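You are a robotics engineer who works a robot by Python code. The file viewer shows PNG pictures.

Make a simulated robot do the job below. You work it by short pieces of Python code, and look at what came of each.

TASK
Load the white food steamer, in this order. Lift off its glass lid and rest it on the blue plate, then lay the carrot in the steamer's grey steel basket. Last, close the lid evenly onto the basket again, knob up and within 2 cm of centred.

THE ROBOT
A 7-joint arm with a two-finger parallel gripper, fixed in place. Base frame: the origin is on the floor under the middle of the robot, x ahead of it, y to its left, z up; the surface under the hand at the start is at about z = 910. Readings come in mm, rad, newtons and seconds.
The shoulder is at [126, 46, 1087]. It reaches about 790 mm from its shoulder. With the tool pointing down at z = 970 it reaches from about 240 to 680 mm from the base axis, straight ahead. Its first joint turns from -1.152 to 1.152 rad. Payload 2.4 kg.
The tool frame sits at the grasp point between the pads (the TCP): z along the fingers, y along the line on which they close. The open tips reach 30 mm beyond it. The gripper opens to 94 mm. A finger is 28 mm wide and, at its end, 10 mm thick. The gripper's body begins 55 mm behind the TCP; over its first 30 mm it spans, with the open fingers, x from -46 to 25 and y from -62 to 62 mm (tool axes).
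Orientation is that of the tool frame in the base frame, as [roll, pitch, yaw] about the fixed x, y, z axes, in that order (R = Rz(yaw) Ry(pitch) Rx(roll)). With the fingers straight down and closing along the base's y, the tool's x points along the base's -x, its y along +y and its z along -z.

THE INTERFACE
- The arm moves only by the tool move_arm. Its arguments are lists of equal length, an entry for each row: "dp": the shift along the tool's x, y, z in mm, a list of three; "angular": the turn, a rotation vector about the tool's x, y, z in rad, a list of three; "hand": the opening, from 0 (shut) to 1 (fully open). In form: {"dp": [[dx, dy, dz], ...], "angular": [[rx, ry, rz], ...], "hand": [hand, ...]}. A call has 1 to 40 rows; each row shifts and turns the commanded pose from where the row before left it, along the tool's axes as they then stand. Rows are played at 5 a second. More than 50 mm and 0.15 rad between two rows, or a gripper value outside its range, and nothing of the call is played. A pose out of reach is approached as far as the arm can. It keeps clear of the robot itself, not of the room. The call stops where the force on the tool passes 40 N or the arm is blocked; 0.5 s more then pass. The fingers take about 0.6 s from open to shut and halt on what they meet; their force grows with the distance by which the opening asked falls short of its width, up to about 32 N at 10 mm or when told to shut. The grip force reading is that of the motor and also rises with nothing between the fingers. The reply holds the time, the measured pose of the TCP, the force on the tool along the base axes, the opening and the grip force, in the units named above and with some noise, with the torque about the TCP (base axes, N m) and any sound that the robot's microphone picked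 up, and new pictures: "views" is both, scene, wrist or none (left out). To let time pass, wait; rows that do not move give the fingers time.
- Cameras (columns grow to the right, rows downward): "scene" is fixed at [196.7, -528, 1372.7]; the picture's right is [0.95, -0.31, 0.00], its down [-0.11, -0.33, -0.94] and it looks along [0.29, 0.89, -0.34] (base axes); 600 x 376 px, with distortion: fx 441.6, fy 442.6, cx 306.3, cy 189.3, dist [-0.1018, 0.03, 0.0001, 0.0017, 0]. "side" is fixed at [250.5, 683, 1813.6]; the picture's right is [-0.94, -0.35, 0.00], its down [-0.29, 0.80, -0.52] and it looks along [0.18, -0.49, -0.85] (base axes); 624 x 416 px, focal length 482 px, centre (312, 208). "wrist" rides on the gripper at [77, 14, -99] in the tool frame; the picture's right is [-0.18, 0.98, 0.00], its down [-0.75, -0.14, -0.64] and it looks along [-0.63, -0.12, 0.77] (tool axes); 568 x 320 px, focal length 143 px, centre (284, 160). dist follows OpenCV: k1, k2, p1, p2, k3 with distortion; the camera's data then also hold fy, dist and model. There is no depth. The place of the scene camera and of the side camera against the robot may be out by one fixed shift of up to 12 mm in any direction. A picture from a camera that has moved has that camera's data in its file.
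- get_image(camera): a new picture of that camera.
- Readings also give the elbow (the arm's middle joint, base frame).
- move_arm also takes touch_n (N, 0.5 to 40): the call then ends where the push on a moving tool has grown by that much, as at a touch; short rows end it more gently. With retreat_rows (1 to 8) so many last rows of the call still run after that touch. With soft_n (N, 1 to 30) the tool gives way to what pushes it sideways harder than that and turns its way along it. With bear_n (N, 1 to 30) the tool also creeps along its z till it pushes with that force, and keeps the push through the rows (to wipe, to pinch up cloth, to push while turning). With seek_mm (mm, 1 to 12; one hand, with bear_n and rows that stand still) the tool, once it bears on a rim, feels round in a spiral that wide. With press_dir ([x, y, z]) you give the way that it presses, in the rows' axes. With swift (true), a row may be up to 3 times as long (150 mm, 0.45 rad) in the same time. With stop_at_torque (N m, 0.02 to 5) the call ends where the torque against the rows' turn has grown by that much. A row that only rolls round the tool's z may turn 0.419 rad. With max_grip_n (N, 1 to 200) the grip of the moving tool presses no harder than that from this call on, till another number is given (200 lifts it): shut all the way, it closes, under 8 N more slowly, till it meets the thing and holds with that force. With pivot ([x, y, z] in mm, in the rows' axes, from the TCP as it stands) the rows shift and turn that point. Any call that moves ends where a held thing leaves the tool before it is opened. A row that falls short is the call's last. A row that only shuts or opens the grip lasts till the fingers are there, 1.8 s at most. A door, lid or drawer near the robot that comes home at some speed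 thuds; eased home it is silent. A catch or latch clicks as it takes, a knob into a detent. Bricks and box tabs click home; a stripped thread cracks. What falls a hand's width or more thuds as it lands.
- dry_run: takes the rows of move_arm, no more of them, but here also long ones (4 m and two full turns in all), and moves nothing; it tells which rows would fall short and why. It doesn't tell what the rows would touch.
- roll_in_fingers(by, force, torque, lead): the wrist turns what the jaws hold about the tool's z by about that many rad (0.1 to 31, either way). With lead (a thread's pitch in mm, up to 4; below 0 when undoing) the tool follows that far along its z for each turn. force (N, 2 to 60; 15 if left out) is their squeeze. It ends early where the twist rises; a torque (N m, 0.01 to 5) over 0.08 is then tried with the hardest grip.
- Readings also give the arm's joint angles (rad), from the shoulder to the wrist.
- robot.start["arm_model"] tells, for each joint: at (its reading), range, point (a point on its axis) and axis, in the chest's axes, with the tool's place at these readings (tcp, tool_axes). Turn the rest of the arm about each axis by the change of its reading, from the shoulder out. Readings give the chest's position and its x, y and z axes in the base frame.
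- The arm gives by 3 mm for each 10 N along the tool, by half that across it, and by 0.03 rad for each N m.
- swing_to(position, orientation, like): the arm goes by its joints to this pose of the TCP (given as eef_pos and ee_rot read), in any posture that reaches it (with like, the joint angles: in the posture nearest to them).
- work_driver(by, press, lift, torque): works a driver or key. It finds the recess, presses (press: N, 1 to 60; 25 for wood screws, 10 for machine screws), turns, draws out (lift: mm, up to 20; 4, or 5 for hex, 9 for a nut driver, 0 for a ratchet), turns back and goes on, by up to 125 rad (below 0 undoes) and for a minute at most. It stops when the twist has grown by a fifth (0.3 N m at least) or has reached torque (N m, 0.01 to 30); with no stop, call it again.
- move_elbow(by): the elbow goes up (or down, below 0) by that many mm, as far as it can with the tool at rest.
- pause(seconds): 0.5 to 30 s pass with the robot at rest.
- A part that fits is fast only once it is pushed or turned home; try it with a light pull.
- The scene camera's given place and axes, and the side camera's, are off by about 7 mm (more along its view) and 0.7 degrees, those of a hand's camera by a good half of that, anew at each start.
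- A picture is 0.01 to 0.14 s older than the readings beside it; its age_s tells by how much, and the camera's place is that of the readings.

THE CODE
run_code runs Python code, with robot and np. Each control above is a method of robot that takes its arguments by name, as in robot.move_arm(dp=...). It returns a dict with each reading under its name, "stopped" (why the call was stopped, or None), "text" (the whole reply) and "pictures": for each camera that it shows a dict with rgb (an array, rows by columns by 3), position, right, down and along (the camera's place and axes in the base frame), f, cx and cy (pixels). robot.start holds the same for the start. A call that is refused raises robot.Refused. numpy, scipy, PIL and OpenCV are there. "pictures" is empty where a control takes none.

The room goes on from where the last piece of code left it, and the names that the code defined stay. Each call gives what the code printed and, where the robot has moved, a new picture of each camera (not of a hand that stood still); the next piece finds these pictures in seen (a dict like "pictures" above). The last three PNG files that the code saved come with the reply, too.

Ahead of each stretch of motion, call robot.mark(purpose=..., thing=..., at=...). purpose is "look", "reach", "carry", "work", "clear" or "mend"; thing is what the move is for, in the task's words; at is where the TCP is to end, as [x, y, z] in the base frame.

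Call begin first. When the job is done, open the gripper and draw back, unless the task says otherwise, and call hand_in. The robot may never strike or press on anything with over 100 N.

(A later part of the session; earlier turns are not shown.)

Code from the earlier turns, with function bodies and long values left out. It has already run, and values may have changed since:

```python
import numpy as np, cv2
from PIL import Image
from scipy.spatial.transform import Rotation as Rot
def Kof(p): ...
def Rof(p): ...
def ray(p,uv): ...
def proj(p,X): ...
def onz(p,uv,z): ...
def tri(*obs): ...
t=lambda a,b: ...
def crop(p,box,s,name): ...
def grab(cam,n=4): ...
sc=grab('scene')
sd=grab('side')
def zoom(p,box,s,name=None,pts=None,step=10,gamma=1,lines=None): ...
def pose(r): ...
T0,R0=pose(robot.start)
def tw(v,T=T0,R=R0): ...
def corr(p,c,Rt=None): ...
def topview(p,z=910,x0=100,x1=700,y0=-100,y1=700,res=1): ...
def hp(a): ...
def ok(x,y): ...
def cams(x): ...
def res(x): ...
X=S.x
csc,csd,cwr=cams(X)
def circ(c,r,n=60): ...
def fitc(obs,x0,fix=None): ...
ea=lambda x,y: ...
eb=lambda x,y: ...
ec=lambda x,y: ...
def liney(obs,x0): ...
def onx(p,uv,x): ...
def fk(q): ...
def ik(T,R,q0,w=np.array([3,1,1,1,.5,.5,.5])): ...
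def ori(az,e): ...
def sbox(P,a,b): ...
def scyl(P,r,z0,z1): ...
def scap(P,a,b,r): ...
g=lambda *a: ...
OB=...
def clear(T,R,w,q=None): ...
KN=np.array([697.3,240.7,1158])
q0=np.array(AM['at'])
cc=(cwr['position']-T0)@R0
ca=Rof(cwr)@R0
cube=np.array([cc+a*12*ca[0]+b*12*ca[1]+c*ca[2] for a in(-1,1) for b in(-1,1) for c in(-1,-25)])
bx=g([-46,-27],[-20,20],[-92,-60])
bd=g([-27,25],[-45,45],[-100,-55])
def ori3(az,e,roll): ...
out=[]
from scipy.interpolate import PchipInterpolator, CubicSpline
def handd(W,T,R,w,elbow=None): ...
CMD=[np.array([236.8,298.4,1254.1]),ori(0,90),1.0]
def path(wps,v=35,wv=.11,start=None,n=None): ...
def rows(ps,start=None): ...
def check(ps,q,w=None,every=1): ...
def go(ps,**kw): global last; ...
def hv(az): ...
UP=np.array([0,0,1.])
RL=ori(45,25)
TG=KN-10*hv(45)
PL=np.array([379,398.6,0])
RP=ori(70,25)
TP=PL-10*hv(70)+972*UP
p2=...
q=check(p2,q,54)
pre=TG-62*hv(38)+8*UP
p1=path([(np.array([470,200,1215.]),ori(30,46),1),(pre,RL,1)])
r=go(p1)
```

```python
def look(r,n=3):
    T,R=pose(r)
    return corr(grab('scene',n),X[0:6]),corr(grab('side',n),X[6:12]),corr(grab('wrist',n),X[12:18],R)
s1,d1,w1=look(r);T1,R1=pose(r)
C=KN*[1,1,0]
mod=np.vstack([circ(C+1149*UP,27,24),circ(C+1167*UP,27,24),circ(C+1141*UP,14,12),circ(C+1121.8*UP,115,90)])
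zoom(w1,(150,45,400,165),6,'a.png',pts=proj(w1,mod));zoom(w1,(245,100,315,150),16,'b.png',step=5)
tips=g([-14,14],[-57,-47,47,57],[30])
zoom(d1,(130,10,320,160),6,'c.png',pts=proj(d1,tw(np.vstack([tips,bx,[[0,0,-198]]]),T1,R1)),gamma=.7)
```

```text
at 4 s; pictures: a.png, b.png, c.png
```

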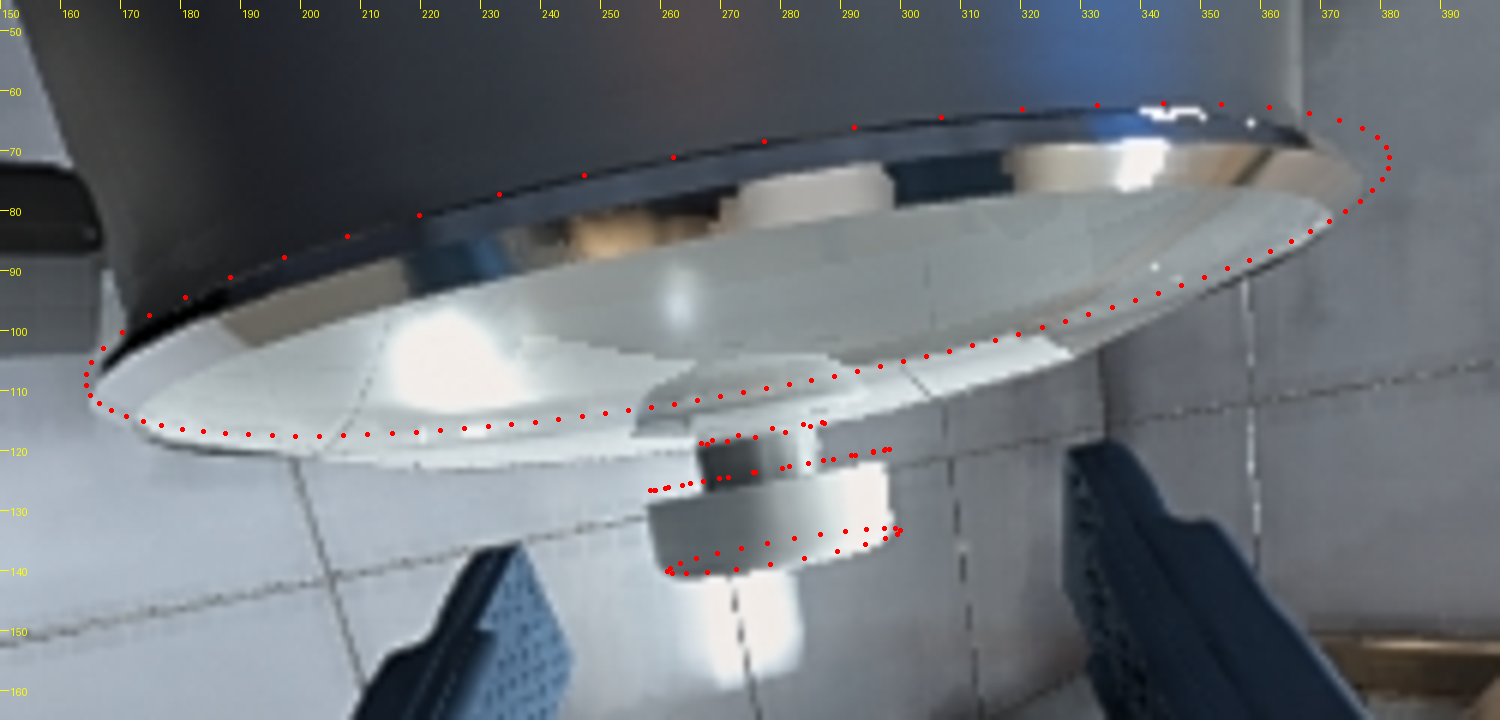

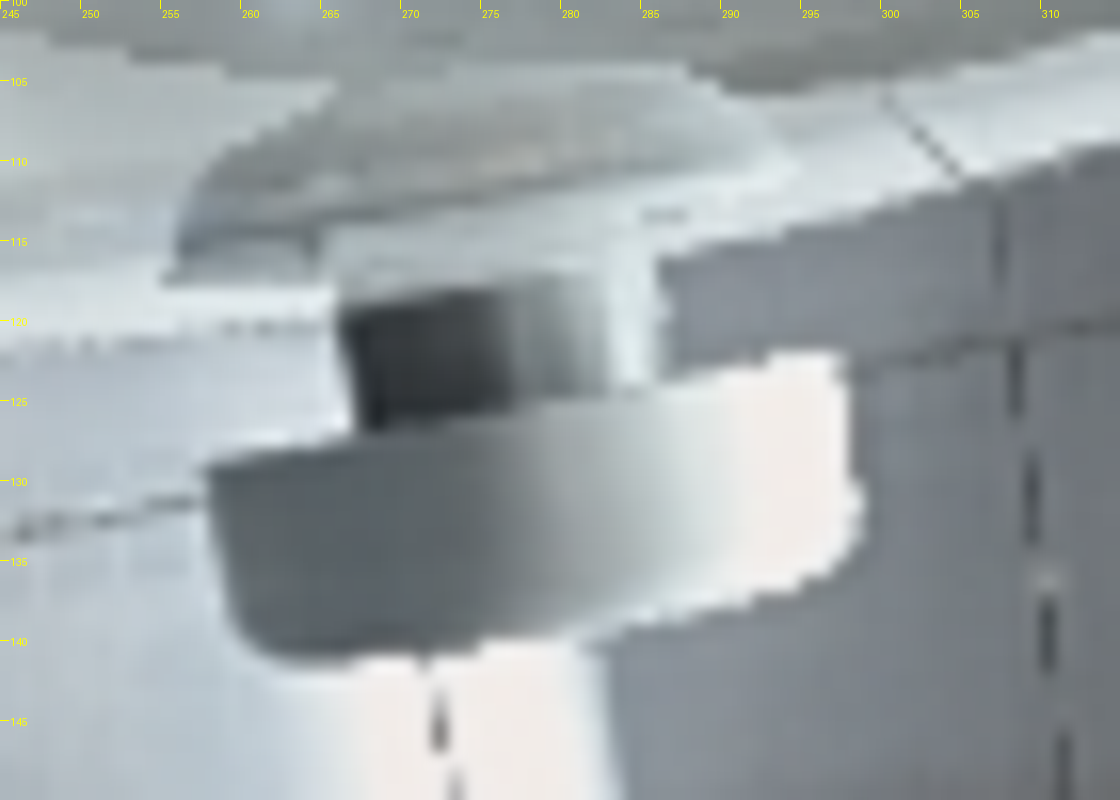

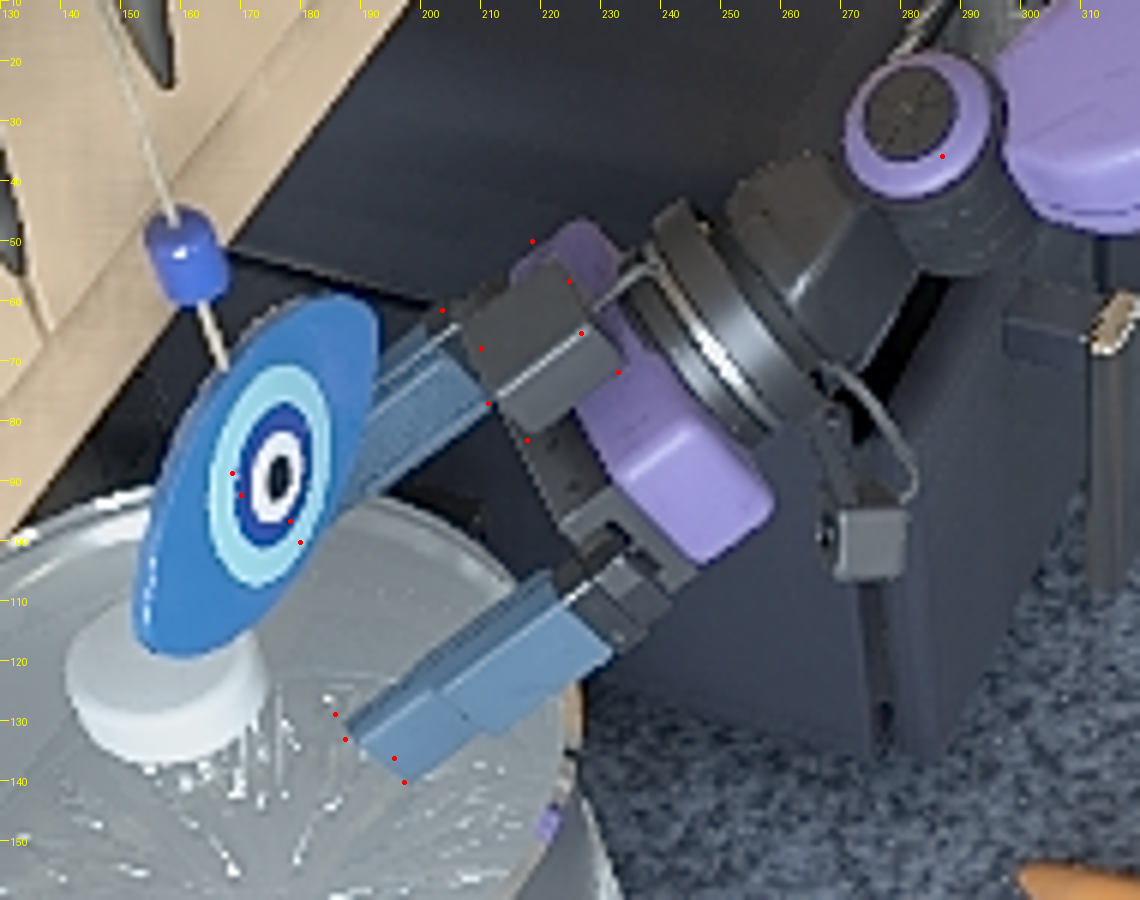

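```python
KN=np.array([698,240.2,1160.]);C=KN*[1,1,0]
TG=KN-10*hv(45);TG[2]=1171
OFF=np.array([0,1.1,.9])
robot.mark(purpose='reach',thing='glass lid',at=TG.tolist())
r=go(path([(TG+OFF,RL,.8)],v=18))
if r['stopped'] is None and np.linalg.norm(np.array(r['eef_pos'])-TG)<3:
    r=go([(CMD[0],CMD[1],0.0)])
rg=r
```

```text
time: 6.2
eef_pos: [690.1, 235.0, 1172.2]
ee_rot: [3.139, 1.132, -2.357]
force: [1.0, 0.4, -1.1]
ft_torque: [0.02, -0.02, -0.02]
grip_width: 76.3
grasp_force: 0.0
joint angles: [0.641, -1.031, 0.799, 1.047, 1.093, 0.401, -1.232]
elbow: [320.2, 8.2, 1304.7]
joints allow a turn about the tool's z of: [4.712, -2.443]
chest position: [-0.3, -0.0, 1119.1]
chest axes: [[1.0, 0.0, 0.0], [0.0, 1.0, 0.0], [0.0, 0.0, 1.0]]
off [-0.8  0.8  0.3] [-0.001  0.003  0.002]
time: 7.4
eef_pos: [690.2, 234.7, 1172.5]
ee_rot: [3.141, 1.134, -2.356]
force: [0.9, 0.3, -0.4]
mean force: [0.21, 0.2, 0.14]
ft_torque: [0.02, 0.0, 0.02]
grip_width: 55.0
grasp_force: 32.0
joint angles: [0.641, -1.03, 0.799, 1.047, 1.093, 0.401, -1.23]
elbow: [320.2, 8.2, 1304.7]
joints allow a turn about the tool's z of: [4.712, -2.443]
chest position: [-0.3, -0.0, 1119.1]
chest axes: [[1.0, 0.0, 0.0], [0.0, 1.0, 0.0], [0.0, 0.0, 1.0]]
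off [-0.7  0.5  0.6] [-0.     0.001  0.001]
at 7 s; pictures: scene, wrist, side
```

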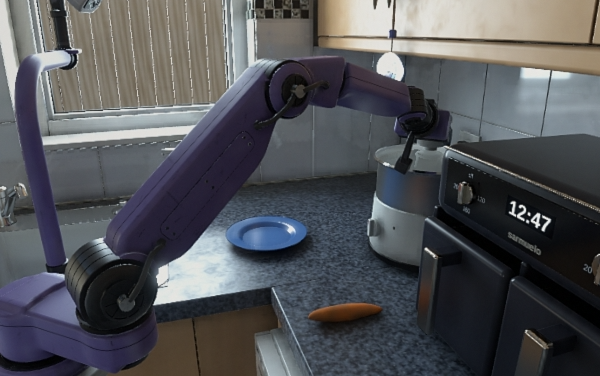

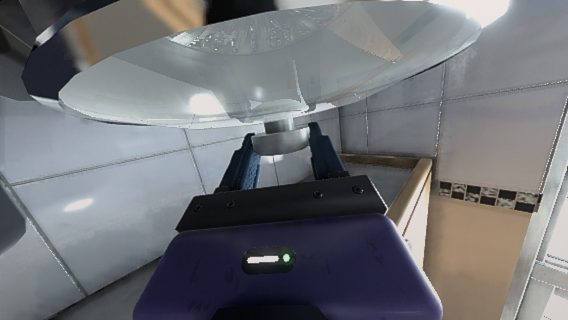

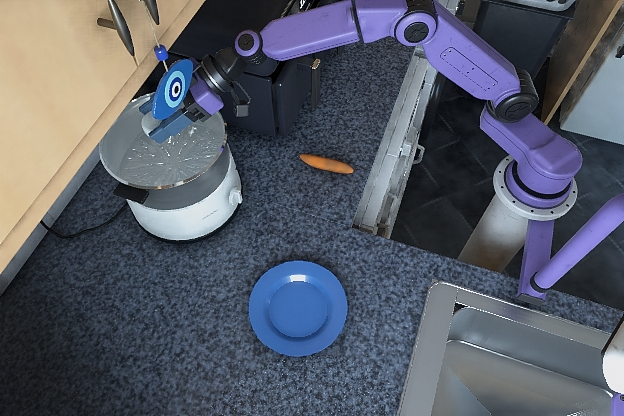

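```python
sg,dg,wg=look(rg);TGm,RGm=pose(rg)
print(clear(TGm+25*UP,RL,55,rg['joint angles']))
robot.mark(purpose='carry',thing='glass lid',at=[378,389,975])
r=go(path([(CMD[0]+24*UP,RL,0)],v=14))
s1,d1,w1=look(r)
zoom(s1,(355,40,475,200),7,'a.png',gamma=.7);zoom(d1,(85,40,275,250),5,'b.png')
Image.fromarray(np.vstack([wg['rgb'],w1['rgb']])).resize((1136,1280)).save('c.png')
```

```text
{'charm': (18.4, 'body'), 'cup': (43.5, 'wrist'), 'fryer': (60.7, 'fore'), 'pot': (36.4, 'cam')}
time: 8.8
eef_pos: [690.4, 235.5, 1195.8]
ee_rot: [-3.141, 1.134, -2.356]
force: [0.2, -0.5, 0.6]
ft_torque: [-0.02, 0.01, 0.0]
grip_width: 54.9
grasp_force: 0.1
joint angles: [0.571, -0.951, 0.754, 1.045, 1.007, 0.433, -1.141]
elbow: [315.9, 7.0, 1313.9]
joints allow a turn about the tool's z of: [4.538, -2.443]
chest position: [-0.3, -0.0, 1119.1]
chest axes: [[1.0, 0.0, 0.0], [0.0, 1.0, 0.0], [0.0, 0.0, 1.0]]
off [-0.5  1.3 -0.1] [-0.001  0.    -0.   ]
at 10 s; pictures: scene, wrist, side, a.png, b.png, c.png
```

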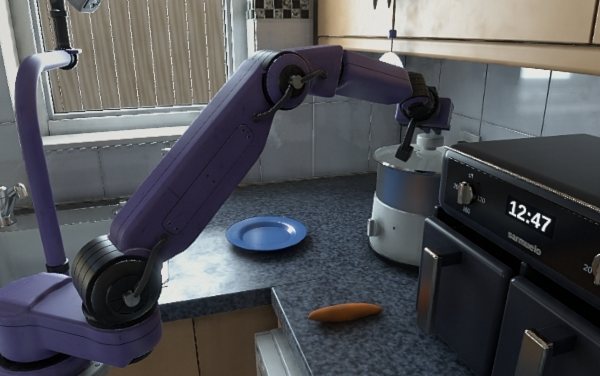

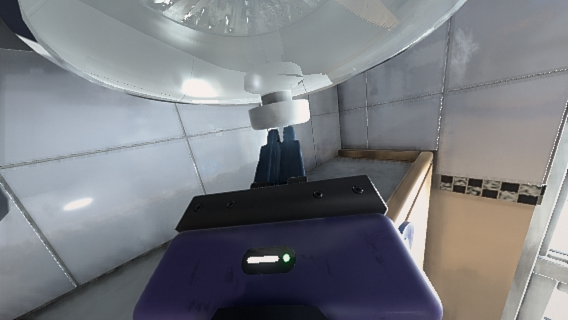

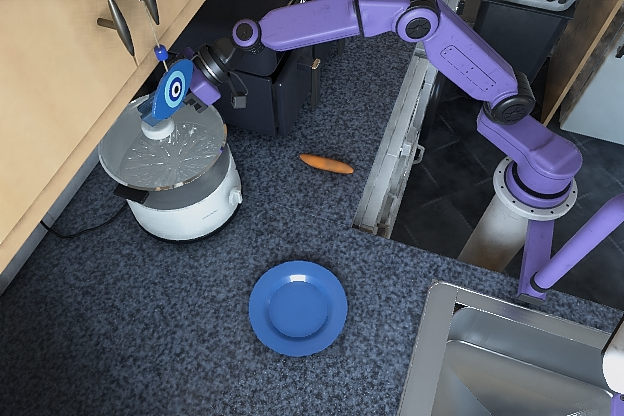

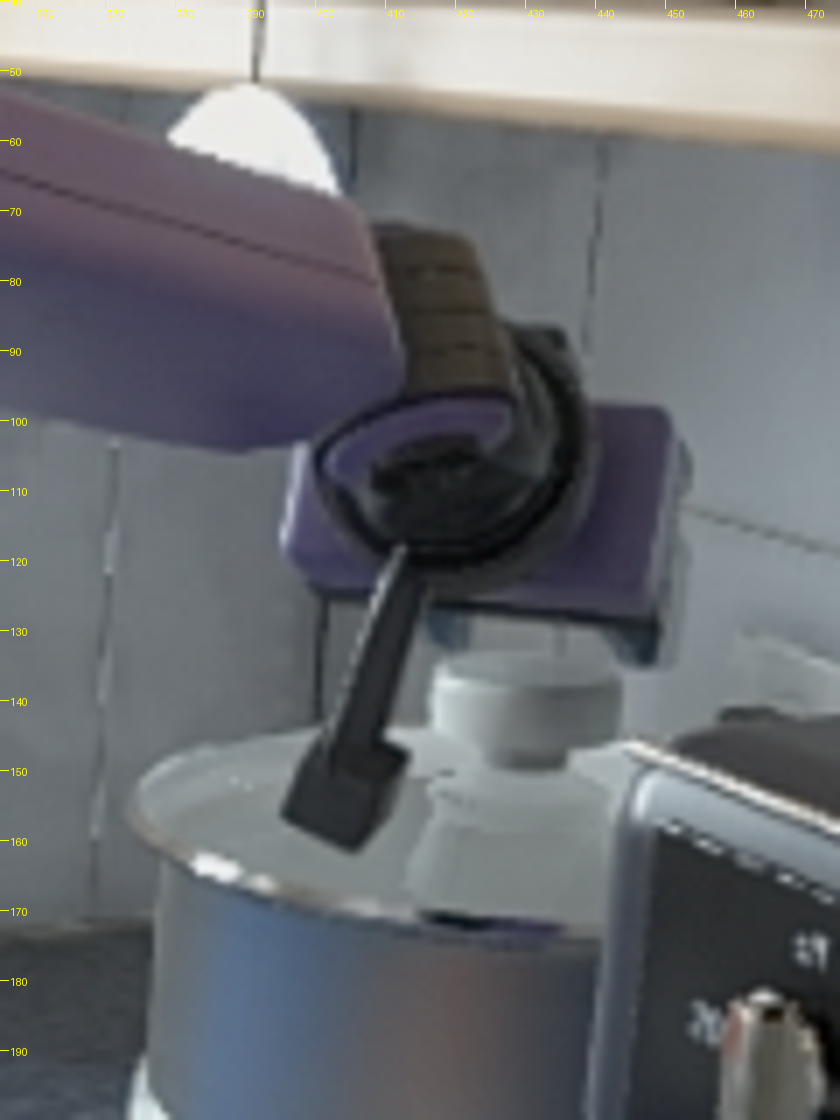

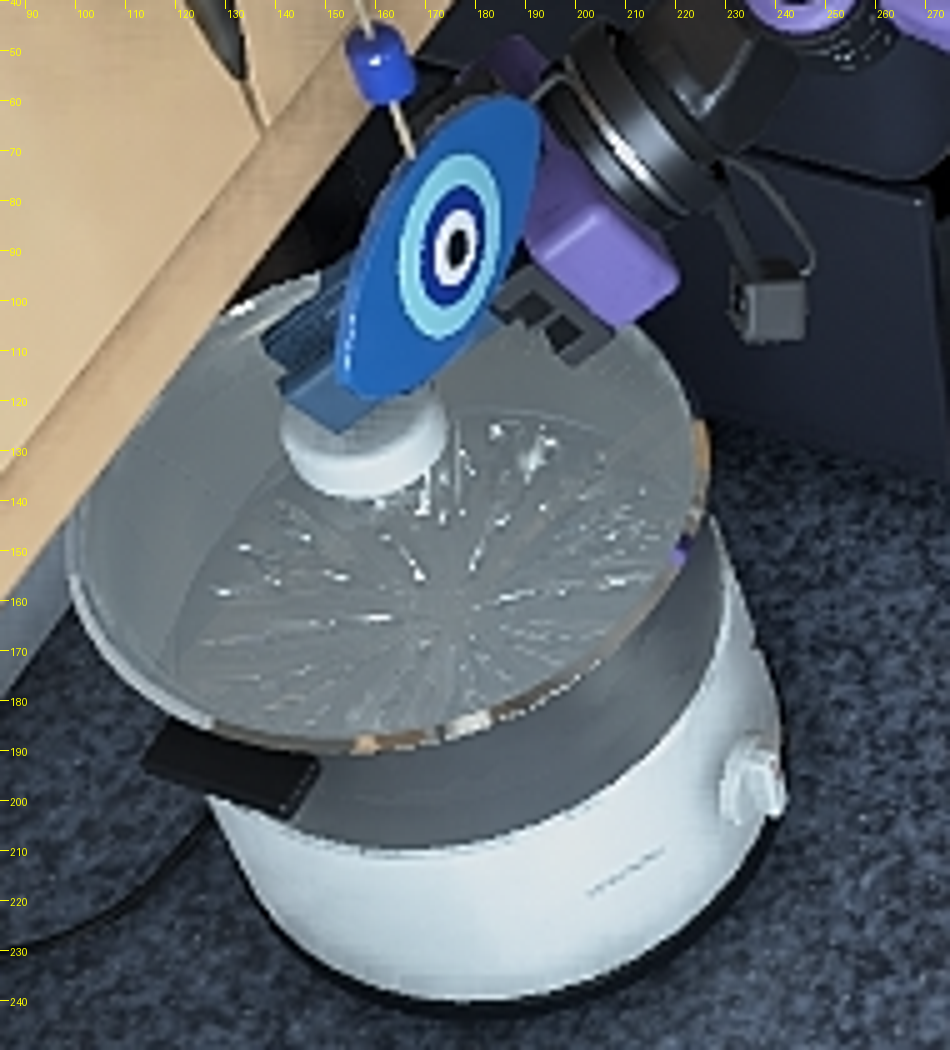

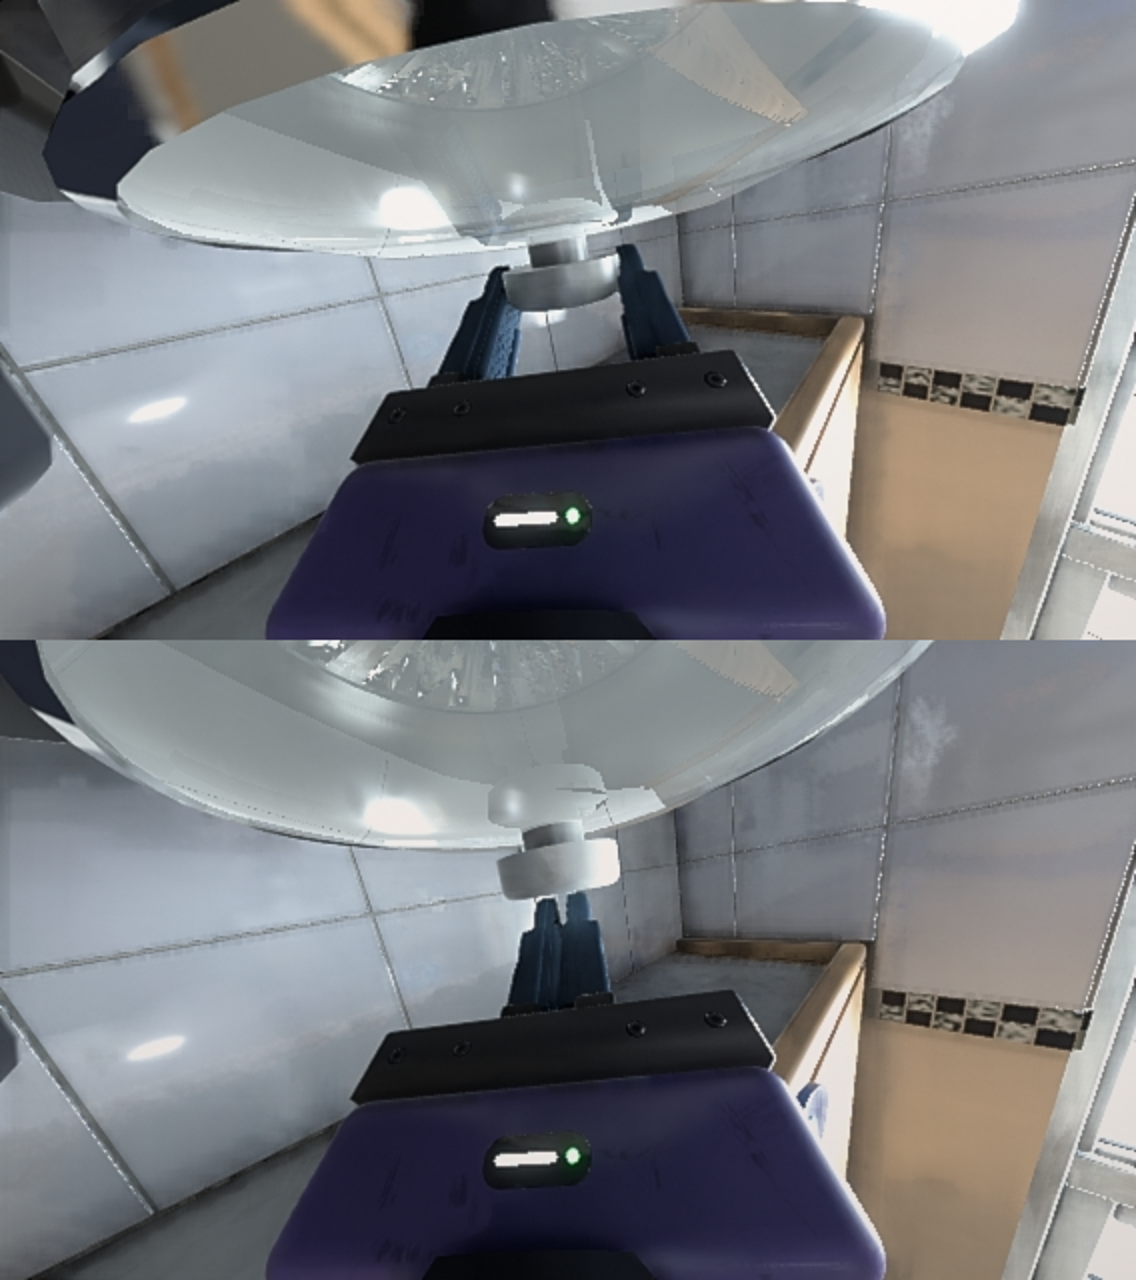

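```python
print({k:v for k,v in r.items() if k not in('pictures','text')})
s2,d2,w2=look(r)
box=(90,80,250,250)
ims=[zoom(p,box,4) for p in(csd,dg,d2)];Image.fromarray(np.hstack([np.array(i) for i in ims])).save('a.png')
box=(365,110,460,190)
ims=[zoom(p,box,7,gamma=.7) for p in(csc,sg,s2)];Image.fromarray(np.hstack([np.array(i) for i in ims])).save('b.png')
mod=np.vstack([circ(C+1151.5*UP,27,24),circ(C+1168.5*UP,27,24)])
ims=[zoom(p,(220,80,350,190),7,gamma=.55,pts=proj(p,mod)) for p in(wg,w2)];Image.fromarray(np.hstack([np.array(i) for i in ims])).save('c.png')
```

```text
{'stopped': None, 'time': 8.8, 'eef_pos': [690.4, 235.5, 1195.8], 'ee_rot': [-3.141, 1.134, -2.356], 'force': [0.2, -0.5, 0.6], 'ft_torque': [-0.02, 0.01, 0.0], 'grip_width': 54.9, 'grasp_force': 0.1, 'joint angles': [0.571, -0.951, 0.754, 1.045, 1.007, 0.433, -1.141], 'elbow': [315.9, 7.0, 1313.9], "joints allow a turn about the tool's z of": [4.538, -2.443], 'chest position': [-0.3, -0.0, 1119.1], 'chest axes': [[1.0, 0.0, 0.0], [0.0, 1.0, 0.0], [0.0, 0.0, 1.0]]}
at 10 s; pictures: a.png, b.png, c.png
```

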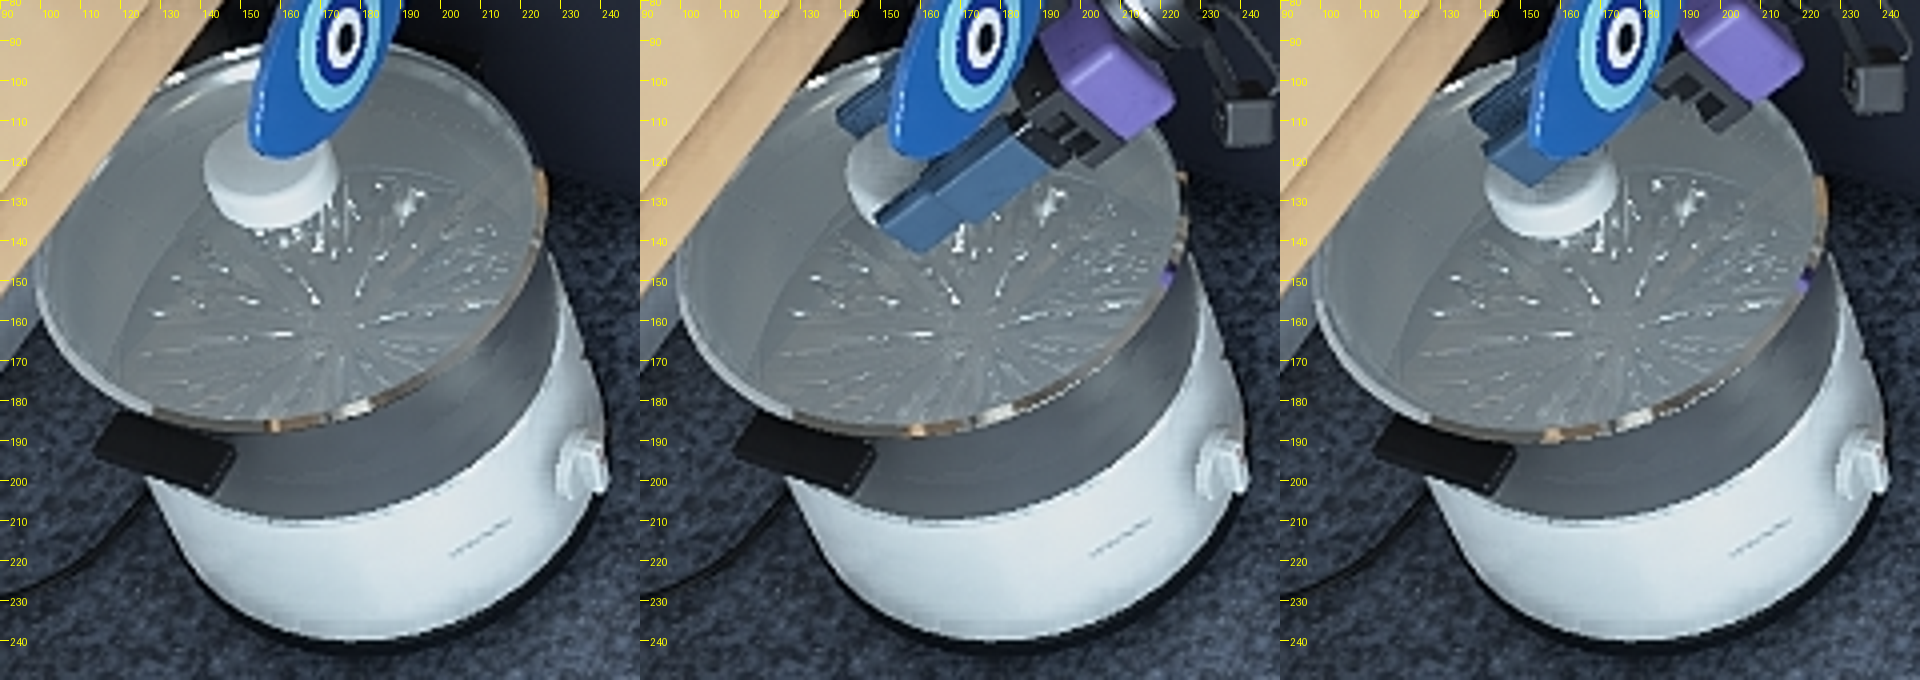

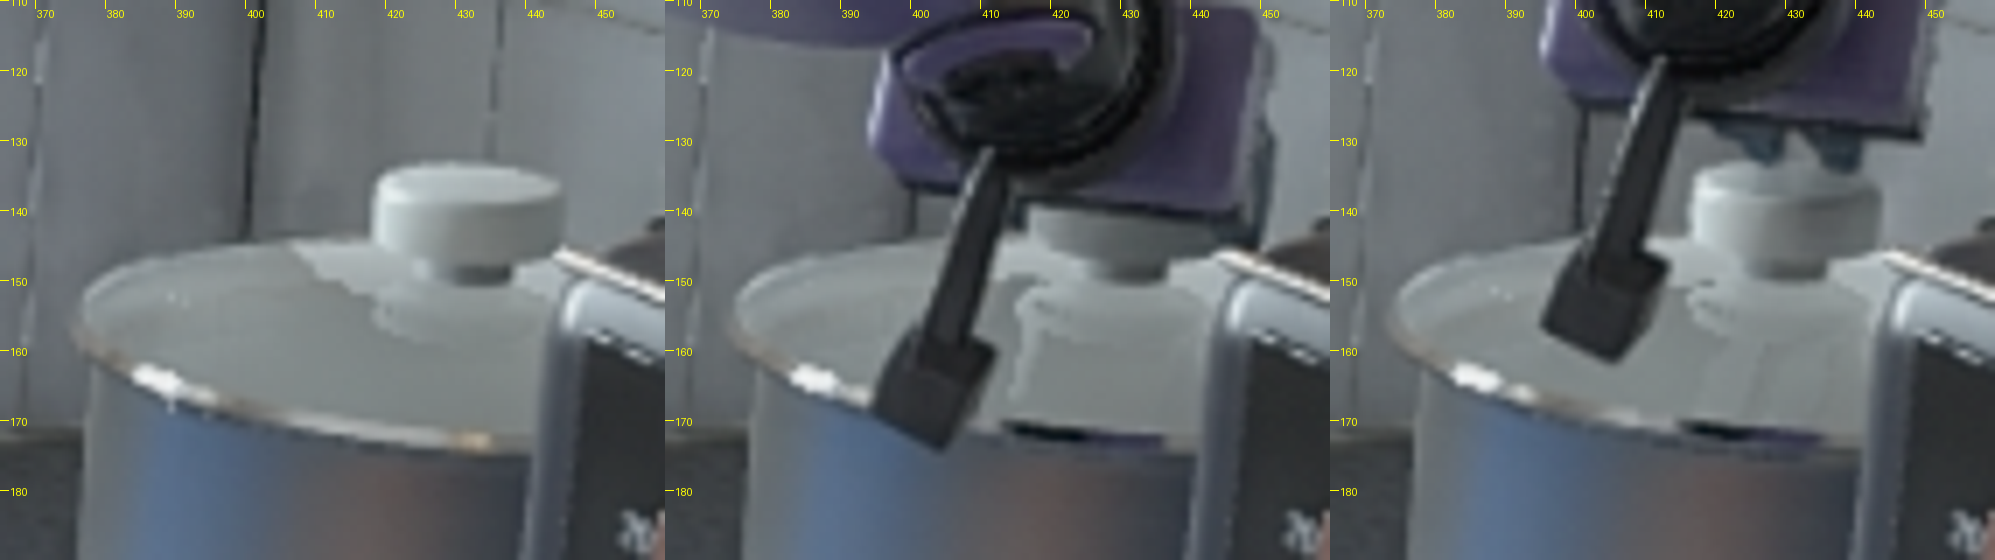

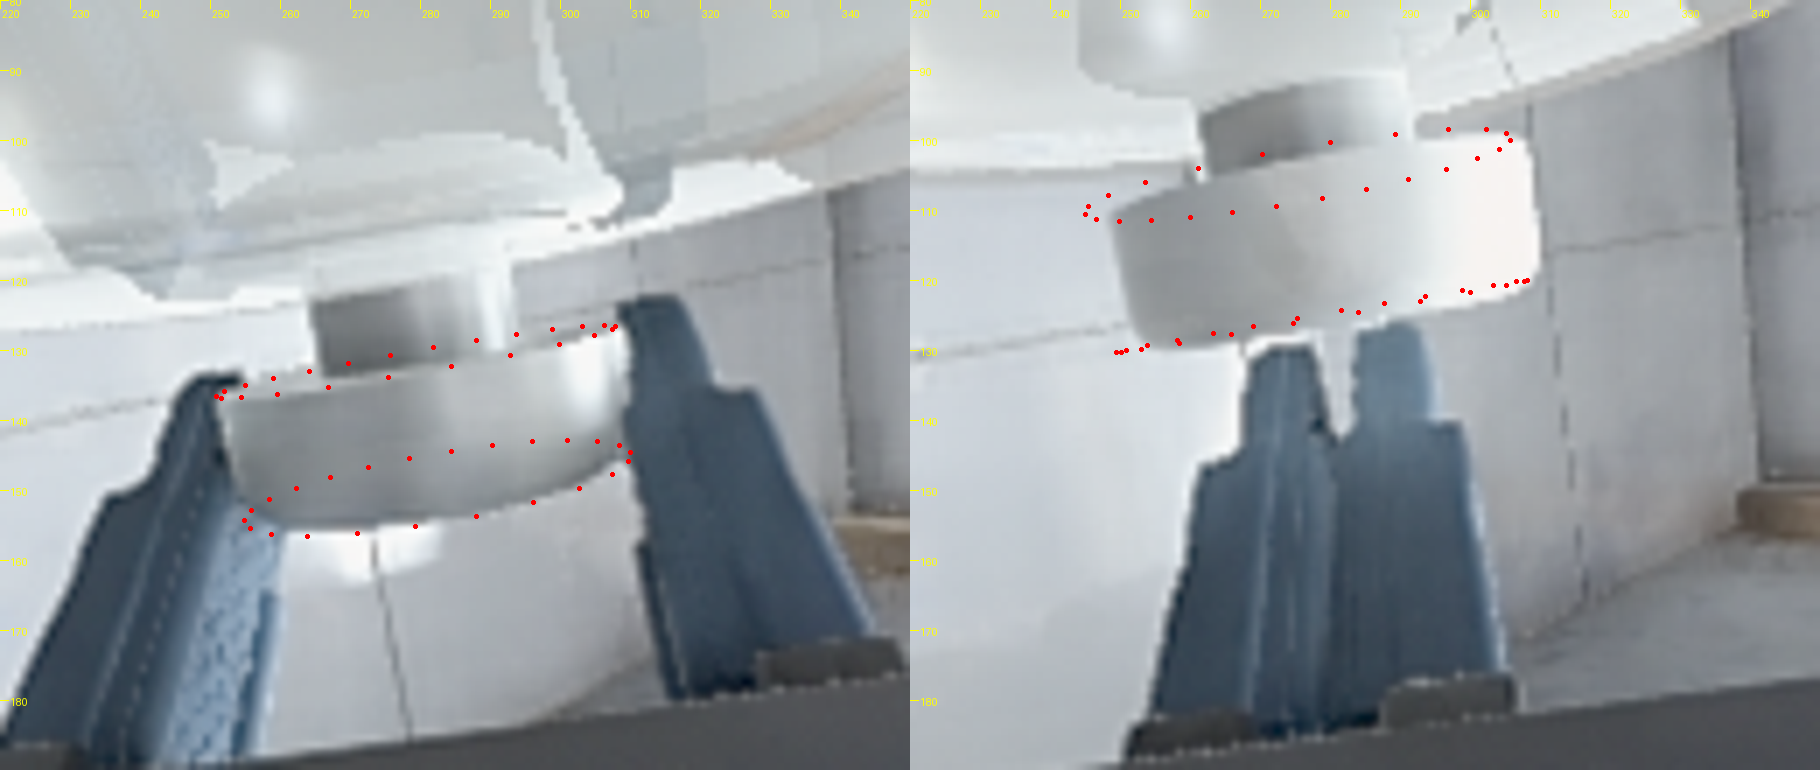

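```python
def shift(pa,pb,box,s=6):
    f=lambda p:cv2.resize(p['rgb'].astype(np.float32).mean(2),None,fx=8,fy=8,interpolation=cv2.INTER_CUBIC)
    a,b=f(pa),f(pb);x0,y0,x1,y1=[8*v for v in box];s*=8
    m=cv2.matchTemplate(b[y0-s:y1+s,x0-s:x1+s],a[y0:y1,x0:x1],cv2.TM_CCOEFF_NORMED);_,mx,_,l=cv2.minMaxLoc(m);return (np.array(l)-s)/8,mx
sh,mx=shift(csd,d2,(140,126,174,139));u=np.array([157,132.]);print(sh,mx,onz(csd,u+sh,1155)-onz(csd,u,1155))
print(tri((w2,(279.2,114.8)),(d2,proj(csd,[697.5,240.5,1160])[0]+sh),(s2,(430,141))))
K2=tri((w2,(279.2,114.8)),(d2,proj(csd,[697.5,240.5,1160])[0]+sh))[0];print(K2)
assert np.linalg.norm(K2-KN)<7
TG2=K2-9*hv(45);TG2[2]=1169.5
print(clear(TG2,RL,75,r['joint angles']))
robot.mark(purpose='mend',thing='glass lid',at=TG2.tolist())
r=go([(CMD[0],RL,.8)])
if r['grip_width']>70:
    r=go(path([(TG2+[.5,-.8,0],RL,.8)],v=14))
    if r['stopped'] is None: r=go([(CMD[0],RL,0.0)])
rg=r
```

```text
[0.   2.25] 0.883480966091156 [-2.534  4.498  0.   ]
(array([ 696.1,  243. , 1158. ]), [2.1, 0.7, 1.9])
[ 697.   243.  1158.7]
{'charm': (37.4, 'box'), 'cup': (62.0, 'wrist'), 'fryer': (46.8, 'fore'), 'pot': (13.6, 'cam')}
time: 10.5
eef_pos: [690.3, 235.7, 1195.6]
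ee_rot: [-3.141, 1.134, -2.356]
force: [-0.3, 0.7, 0.4]
mean force: [0.19, 0.12, -0.06]
ft_torque: [-0.02, -0.01, 0.0]
grip_width: 74.9
grasp_force: 0.0
joint angles: [0.571, -0.953, 0.754, 1.045, 1.007, 0.433, -1.141]
elbow: [315.9, 7.0, 1313.9]
joints allow a turn about the tool's z of: [4.538, -2.443]
chest position: [-0.3, -0.0, 1119.1]
chest axes: [[1.0, 0.0, 0.0], [0.0, 1.0, 0.0], [0.0, 0.0, 1.0]]
off [-0.6  1.5 -0.3] [-0.001  0.    -0.   ]
time: 11.8
eef_pos: [689.8, 234.9, 1170.6]
ee_rot: [-3.138, 1.134, -2.354]
force: [0.0, -0.3, 0.2]
ft_torque: [0.03, -0.03, 0.02]
grip_width: 74.9
grasp_force: 0.1
joint angles: [0.639, -1.031, 0.806, 1.044, 1.096, 0.398, -1.237]
elbow: [319.5, 2.3, 1306.0]
joints allow a turn about the tool's z of: [4.712, -2.443]
chest position: [-0.3, -0.0, 1119.1]
chest axes: [[1.0, 0.0, 0.0], [0.0, 1.0, 0.0], [0.0, 0.0, 1.0]]
off [-1.3 -0.9  1.1] [-0.001 -0.001 -0.001]
time: 13.1
eef_pos: [689.9, 235.3, 1170.8]
ee_rot: [-3.138, 1.134, -2.354]
force: [0.2, 0.3, -0.5]
mean force: [-0.1, -0.08, -0.04]
ft_torque: [0.0, -0.01, 0.02]
grip_width: 54.8
grasp_force: 31.9
joint angles: [0.637, -1.03, 0.806, 1.042, 1.094, 0.398, -1.236]
elbow: [321.3, 9.1, 1300.2]
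joints allow a turn about the tool's z of: [4.712, -2.443]
chest position: [-0.3, -0.0, 1119.1]
chest axes: [[1.0, 0.0, 0.0], [0.0, 1.0, 0.0], [0.0, 0.0, 1.0]]
off [-1.2 -0.5  1.3] [-0.001 -0.001 -0.001]
at 13 s; pictures: scene, wrist, side
```

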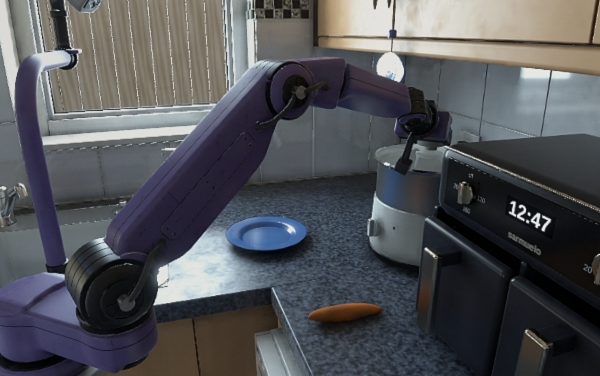

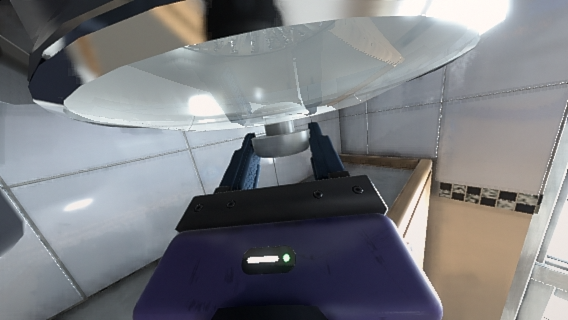

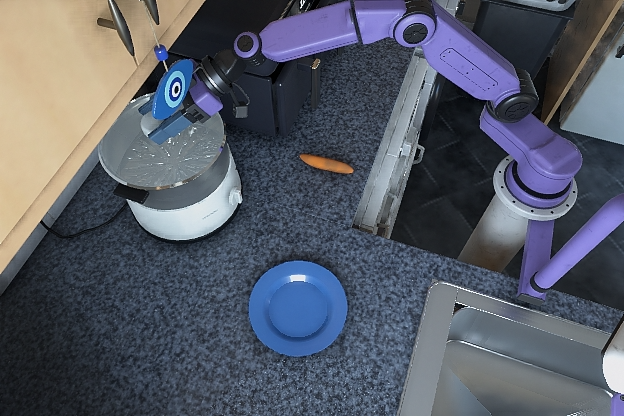

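```python
sg,dg,wg=look(rg,1);TGm,RGm=pose(rg);TGc=CMD[0].copy()
robot.mark(purpose='carry',thing='glass lid',at=[378,389,975])
r=go([(TGc+z*UP,RL,0.) for z in(2,5,8,8,8,8)])
s1,d1,w1=look(r,1)
zoom(s1,(355,80,475,200),7,'a.png',gamma=.7)
Image.fromarray(np.vstack([wg['rgb'],w1['rgb']])).resize((1136,1280)).save('c.png')
```

```text
time: 14.4
eef_pos: [690.4, 235.9, 1176.2]
ee_rot: [-3.138, 1.134, -2.354]
force: [0.1, 0.5, -2.8]
mean force: [-0.1, -0.16, -2.78]
ft_torque: [-0.02, 0.01, 0.0]
grip_width: 54.8
grasp_force: 31.7
joint angles: [0.614, -1.005, 0.789, 1.045, 1.066, 0.408, -1.206]
elbow: [319.0, 8.7, 1306.0]
joints allow a turn about the tool's z of: [4.538, -2.443]
chest position: [-0.3, -0.0, 1119.1]
chest axes: [[1.0, 0.0, 0.0], [0.0, 1.0, 0.0], [0.0, 0.0, 1.0]]
off [-0.7  0.1 -1.3] [-0.001 -0.001 -0.001]
at 14 s; pictures: scene, wrist, side, a.png, c.png
```

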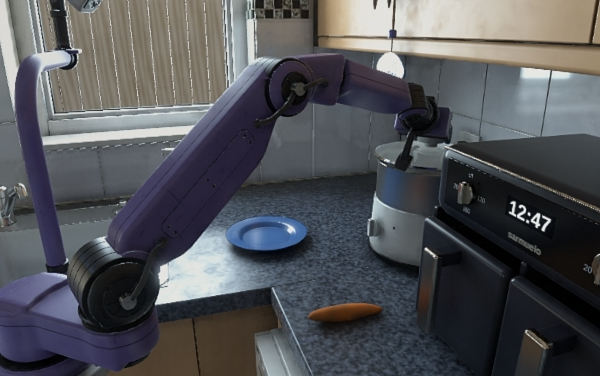

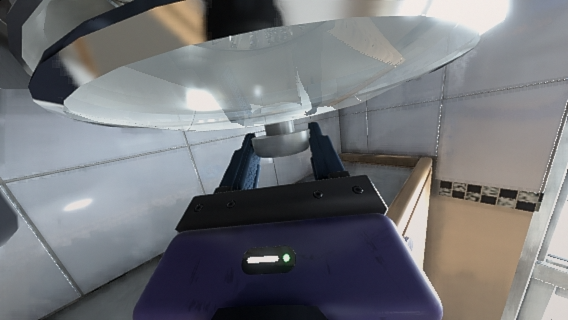

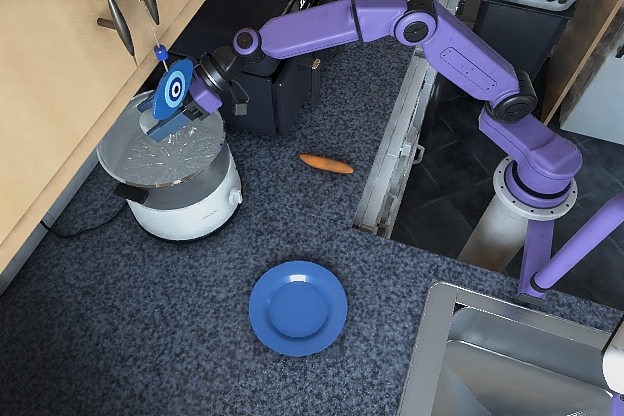

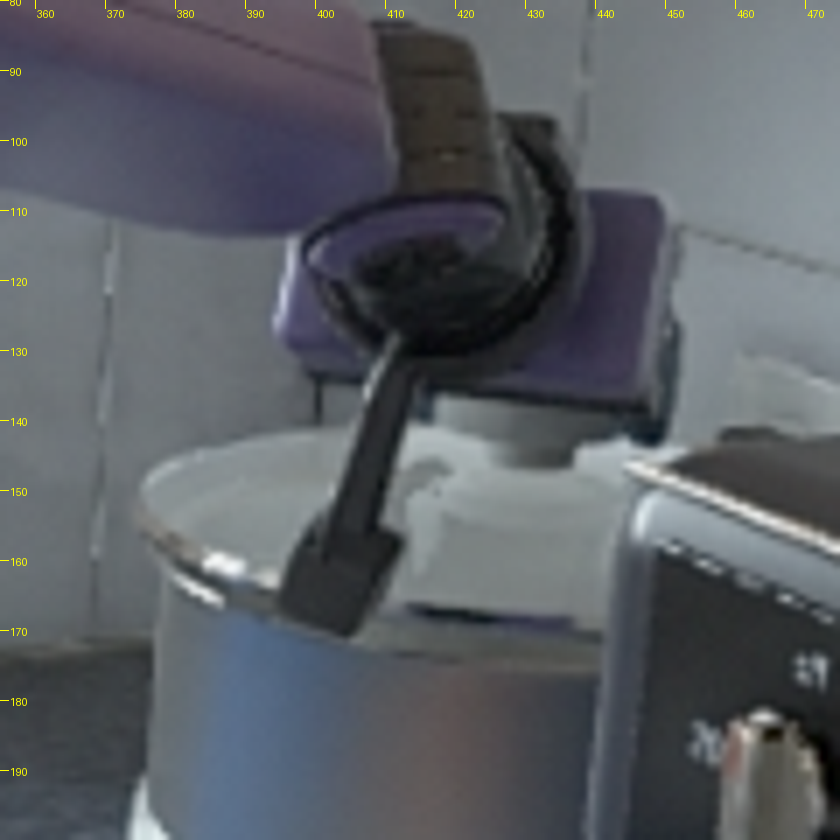

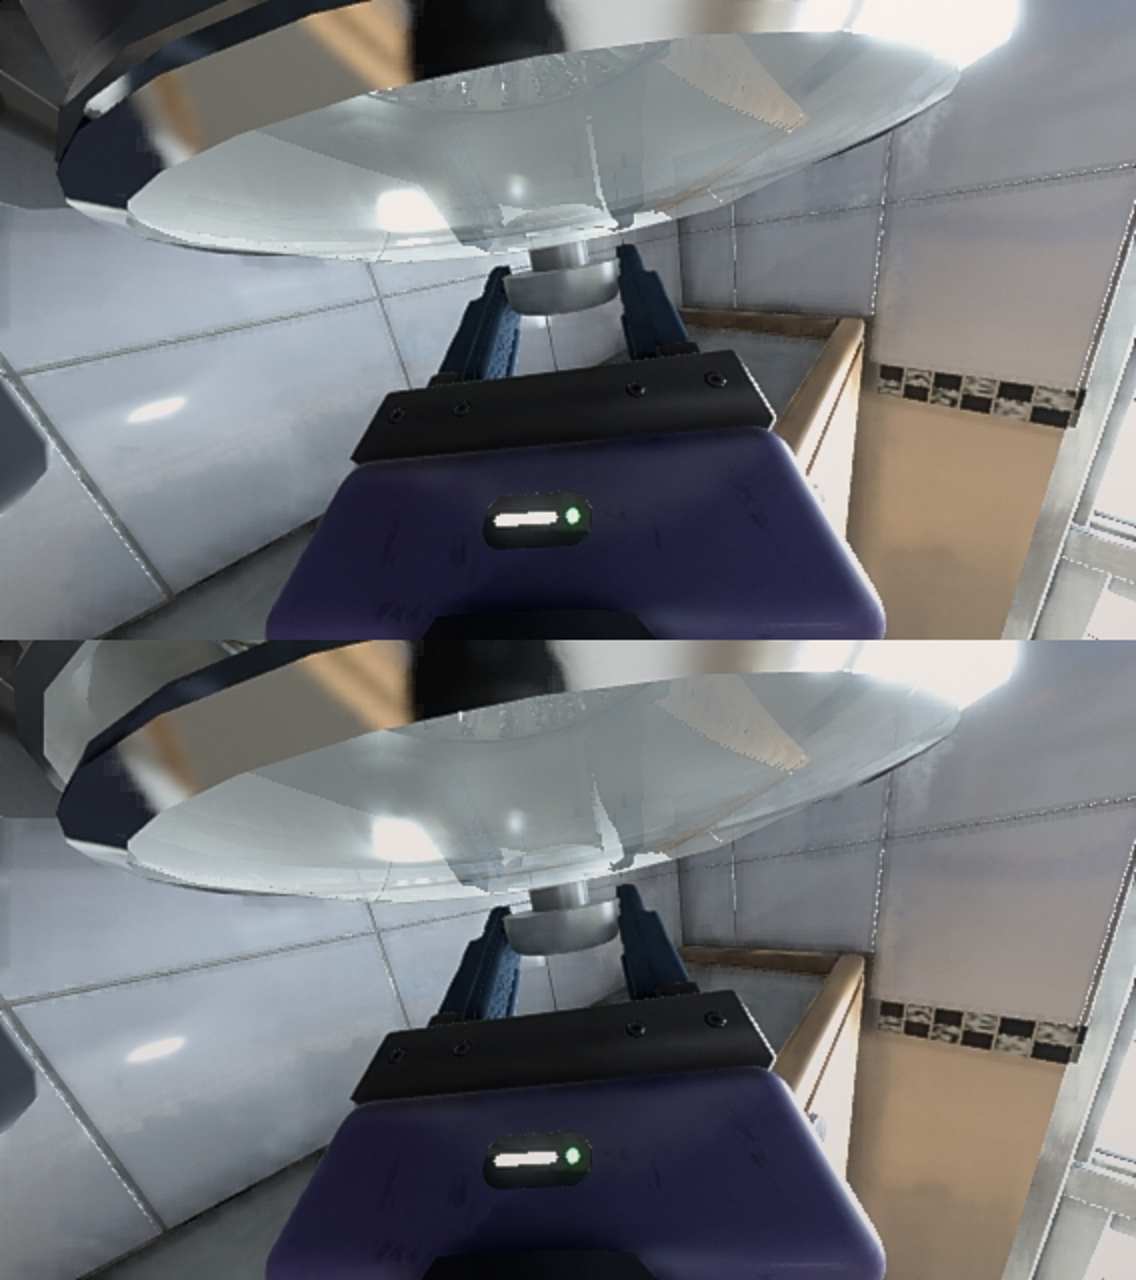

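```python
RP=ori(80,25);TP=PL-10.5*hv(80)+976*UP
wpsL=[(TGc+20*UP-6*hv(30),RL,0),(TGc+23*UP-90*hv(25),RL,0),(np.array([475,245,1188.]),ori(57,25),0),(TP+[18,-30,100],ori(76,25),0),(TP+22*UP,RP,0)]
p2=path(wpsL,v=30)
check(p2,np.array(r['joint angles']),55,every=2)
dr=robot.dry_run(**rows(p2))['text'];print(dr)
if 'every row is in reach' in dr:
    robot.mark(purpose='carry',thing='glass lid',at=TP.tolist())
    r=go(p2)
    s1,d1,w1=look(r,1);T1,R1=pose(r)
    cl=T1+10.5*hv(80)-47*UP;mod=np.vstack([circ(cl,113.5),circ(PL+928*UP,94.5)])
    zoom(s1,(195,160,345,280),8,'a.png',gamma=.7,pts=proj(s1,mod));zoom(d1,(215,200,385,390),6,'b.png',pts=proj(d1,mod))
```

```text
0 [ 691.  236. 1179.] [ 0.61 -1.    0.79  1.05  1.07  0.41 -1.21] 0.0 {'charm': (31.9, 'box'), 'cup': (55.0, 'wrist'), 'fryer': (50.3, 'fore'), 'pot': (20.0, 'cam')}
2 [ 689.  234. 1187.] [ 0.61 -1.    0.77  1.05  1.04  0.42 -1.18] 0.0 {'charm': (26.4, 'box'), 'cup': (51.2, 'wrist'), 'fryer': (53.9, 'wrist'), 'pot': (28.2, 'cam')}
4 [ 673.  225. 1191.] [ 0.63 -1.02  0.7   1.16  1.13  0.4  -1.28] 0.0 {'charm': (25.1, 'box'), 'cup': (56.0, 'box'), 'fryer': (48.9, 'wrist'), 'pot': (43.6, 'cam')}
6 [ 627.  201. 1192.] [ 0.67 -1.05  0.52  1.46  1.42  0.37 -1.59] 0.0 {'charm': (40.6, 'box'), 'fryer': (51.7, 'wrist'), 'pot': (50.9, 'finger')}
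8 [ 580.  201. 1192.] [ 0.69 -1.11  0.39  1.67  1.64  0.34 -1.81] 0.0 {'pot': (45.6, 'finger')}
10 [ 528.  217. 1191.] [ 0.7  -1.19  0.29  1.83  1.78  0.36 -1.97] 0.0 {'pot': (46.4, 'finger')}
12 [ 484.  239. 1189.] [ 0.7  -1.26  0.23  1.92  1.85  0.38 -2.05] 0.0 {}
14 [ 453.  266. 1178.] [ 0.69 -1.33  0.23  1.96  1.92  0.41 -2.14] 0.0 {}
16 [ 427.  302. 1147.] [ 0.68 -1.4   0.32  1.97  2.07  0.47 -2.33] 0.0 {}
18 [ 407.  338. 1106.] [ 0.67 -1.46  0.46  1.94  2.19  0.55 -2.49] 0.0 {}
20 [ 392.  363. 1067.] [ 0.66 -1.5   0.58  1.91  2.28  0.62 -2.61] 0.0 {}
22 [ 382.  379. 1030.] [ 0.66 -1.53  0.7   1.88  2.35  0.67 -2.71] 0.0 {}
24 [ 378.  386. 1006.] [ 0.65 -1.54  0.77  1.86  2.39  0.71 -2.76] 0.0 {}
26 [377. 388. 998.] [ 0.65 -1.54  0.8   1.85  2.41  0.72 -2.78] 0.0 {}
every row is in reach
time: 20.1
eef_pos: [378.2, 388.6, 999.0]
ee_rot: [-3.137, 1.135, -1.74]
force: [0.4, 0.5, -2.1]
ft_torque: [-0.03, -0.01, 0.0]
grip_width: 54.8
grasp_force: 32.1
joint angles: [0.946, -1.82, 0.878, 1.646, 2.286, 0.644, -2.641]
elbow: [232.0, 73.9, 1283.6]
joints allow a turn about the tool's z of: [5.934, -0.349]
chest position: [-0.3, -0.0, 1119.1]
chest axes: [[1.0, 0.0, 0.0], [0.0, 1.0, 0.0], [0.0, 0.0, 1.0]]
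off [1.  0.3 1. ] [ 0.    -0.002  0.001]
at 20 s; pictures: scene, wrist, side, a.png, b.png
```

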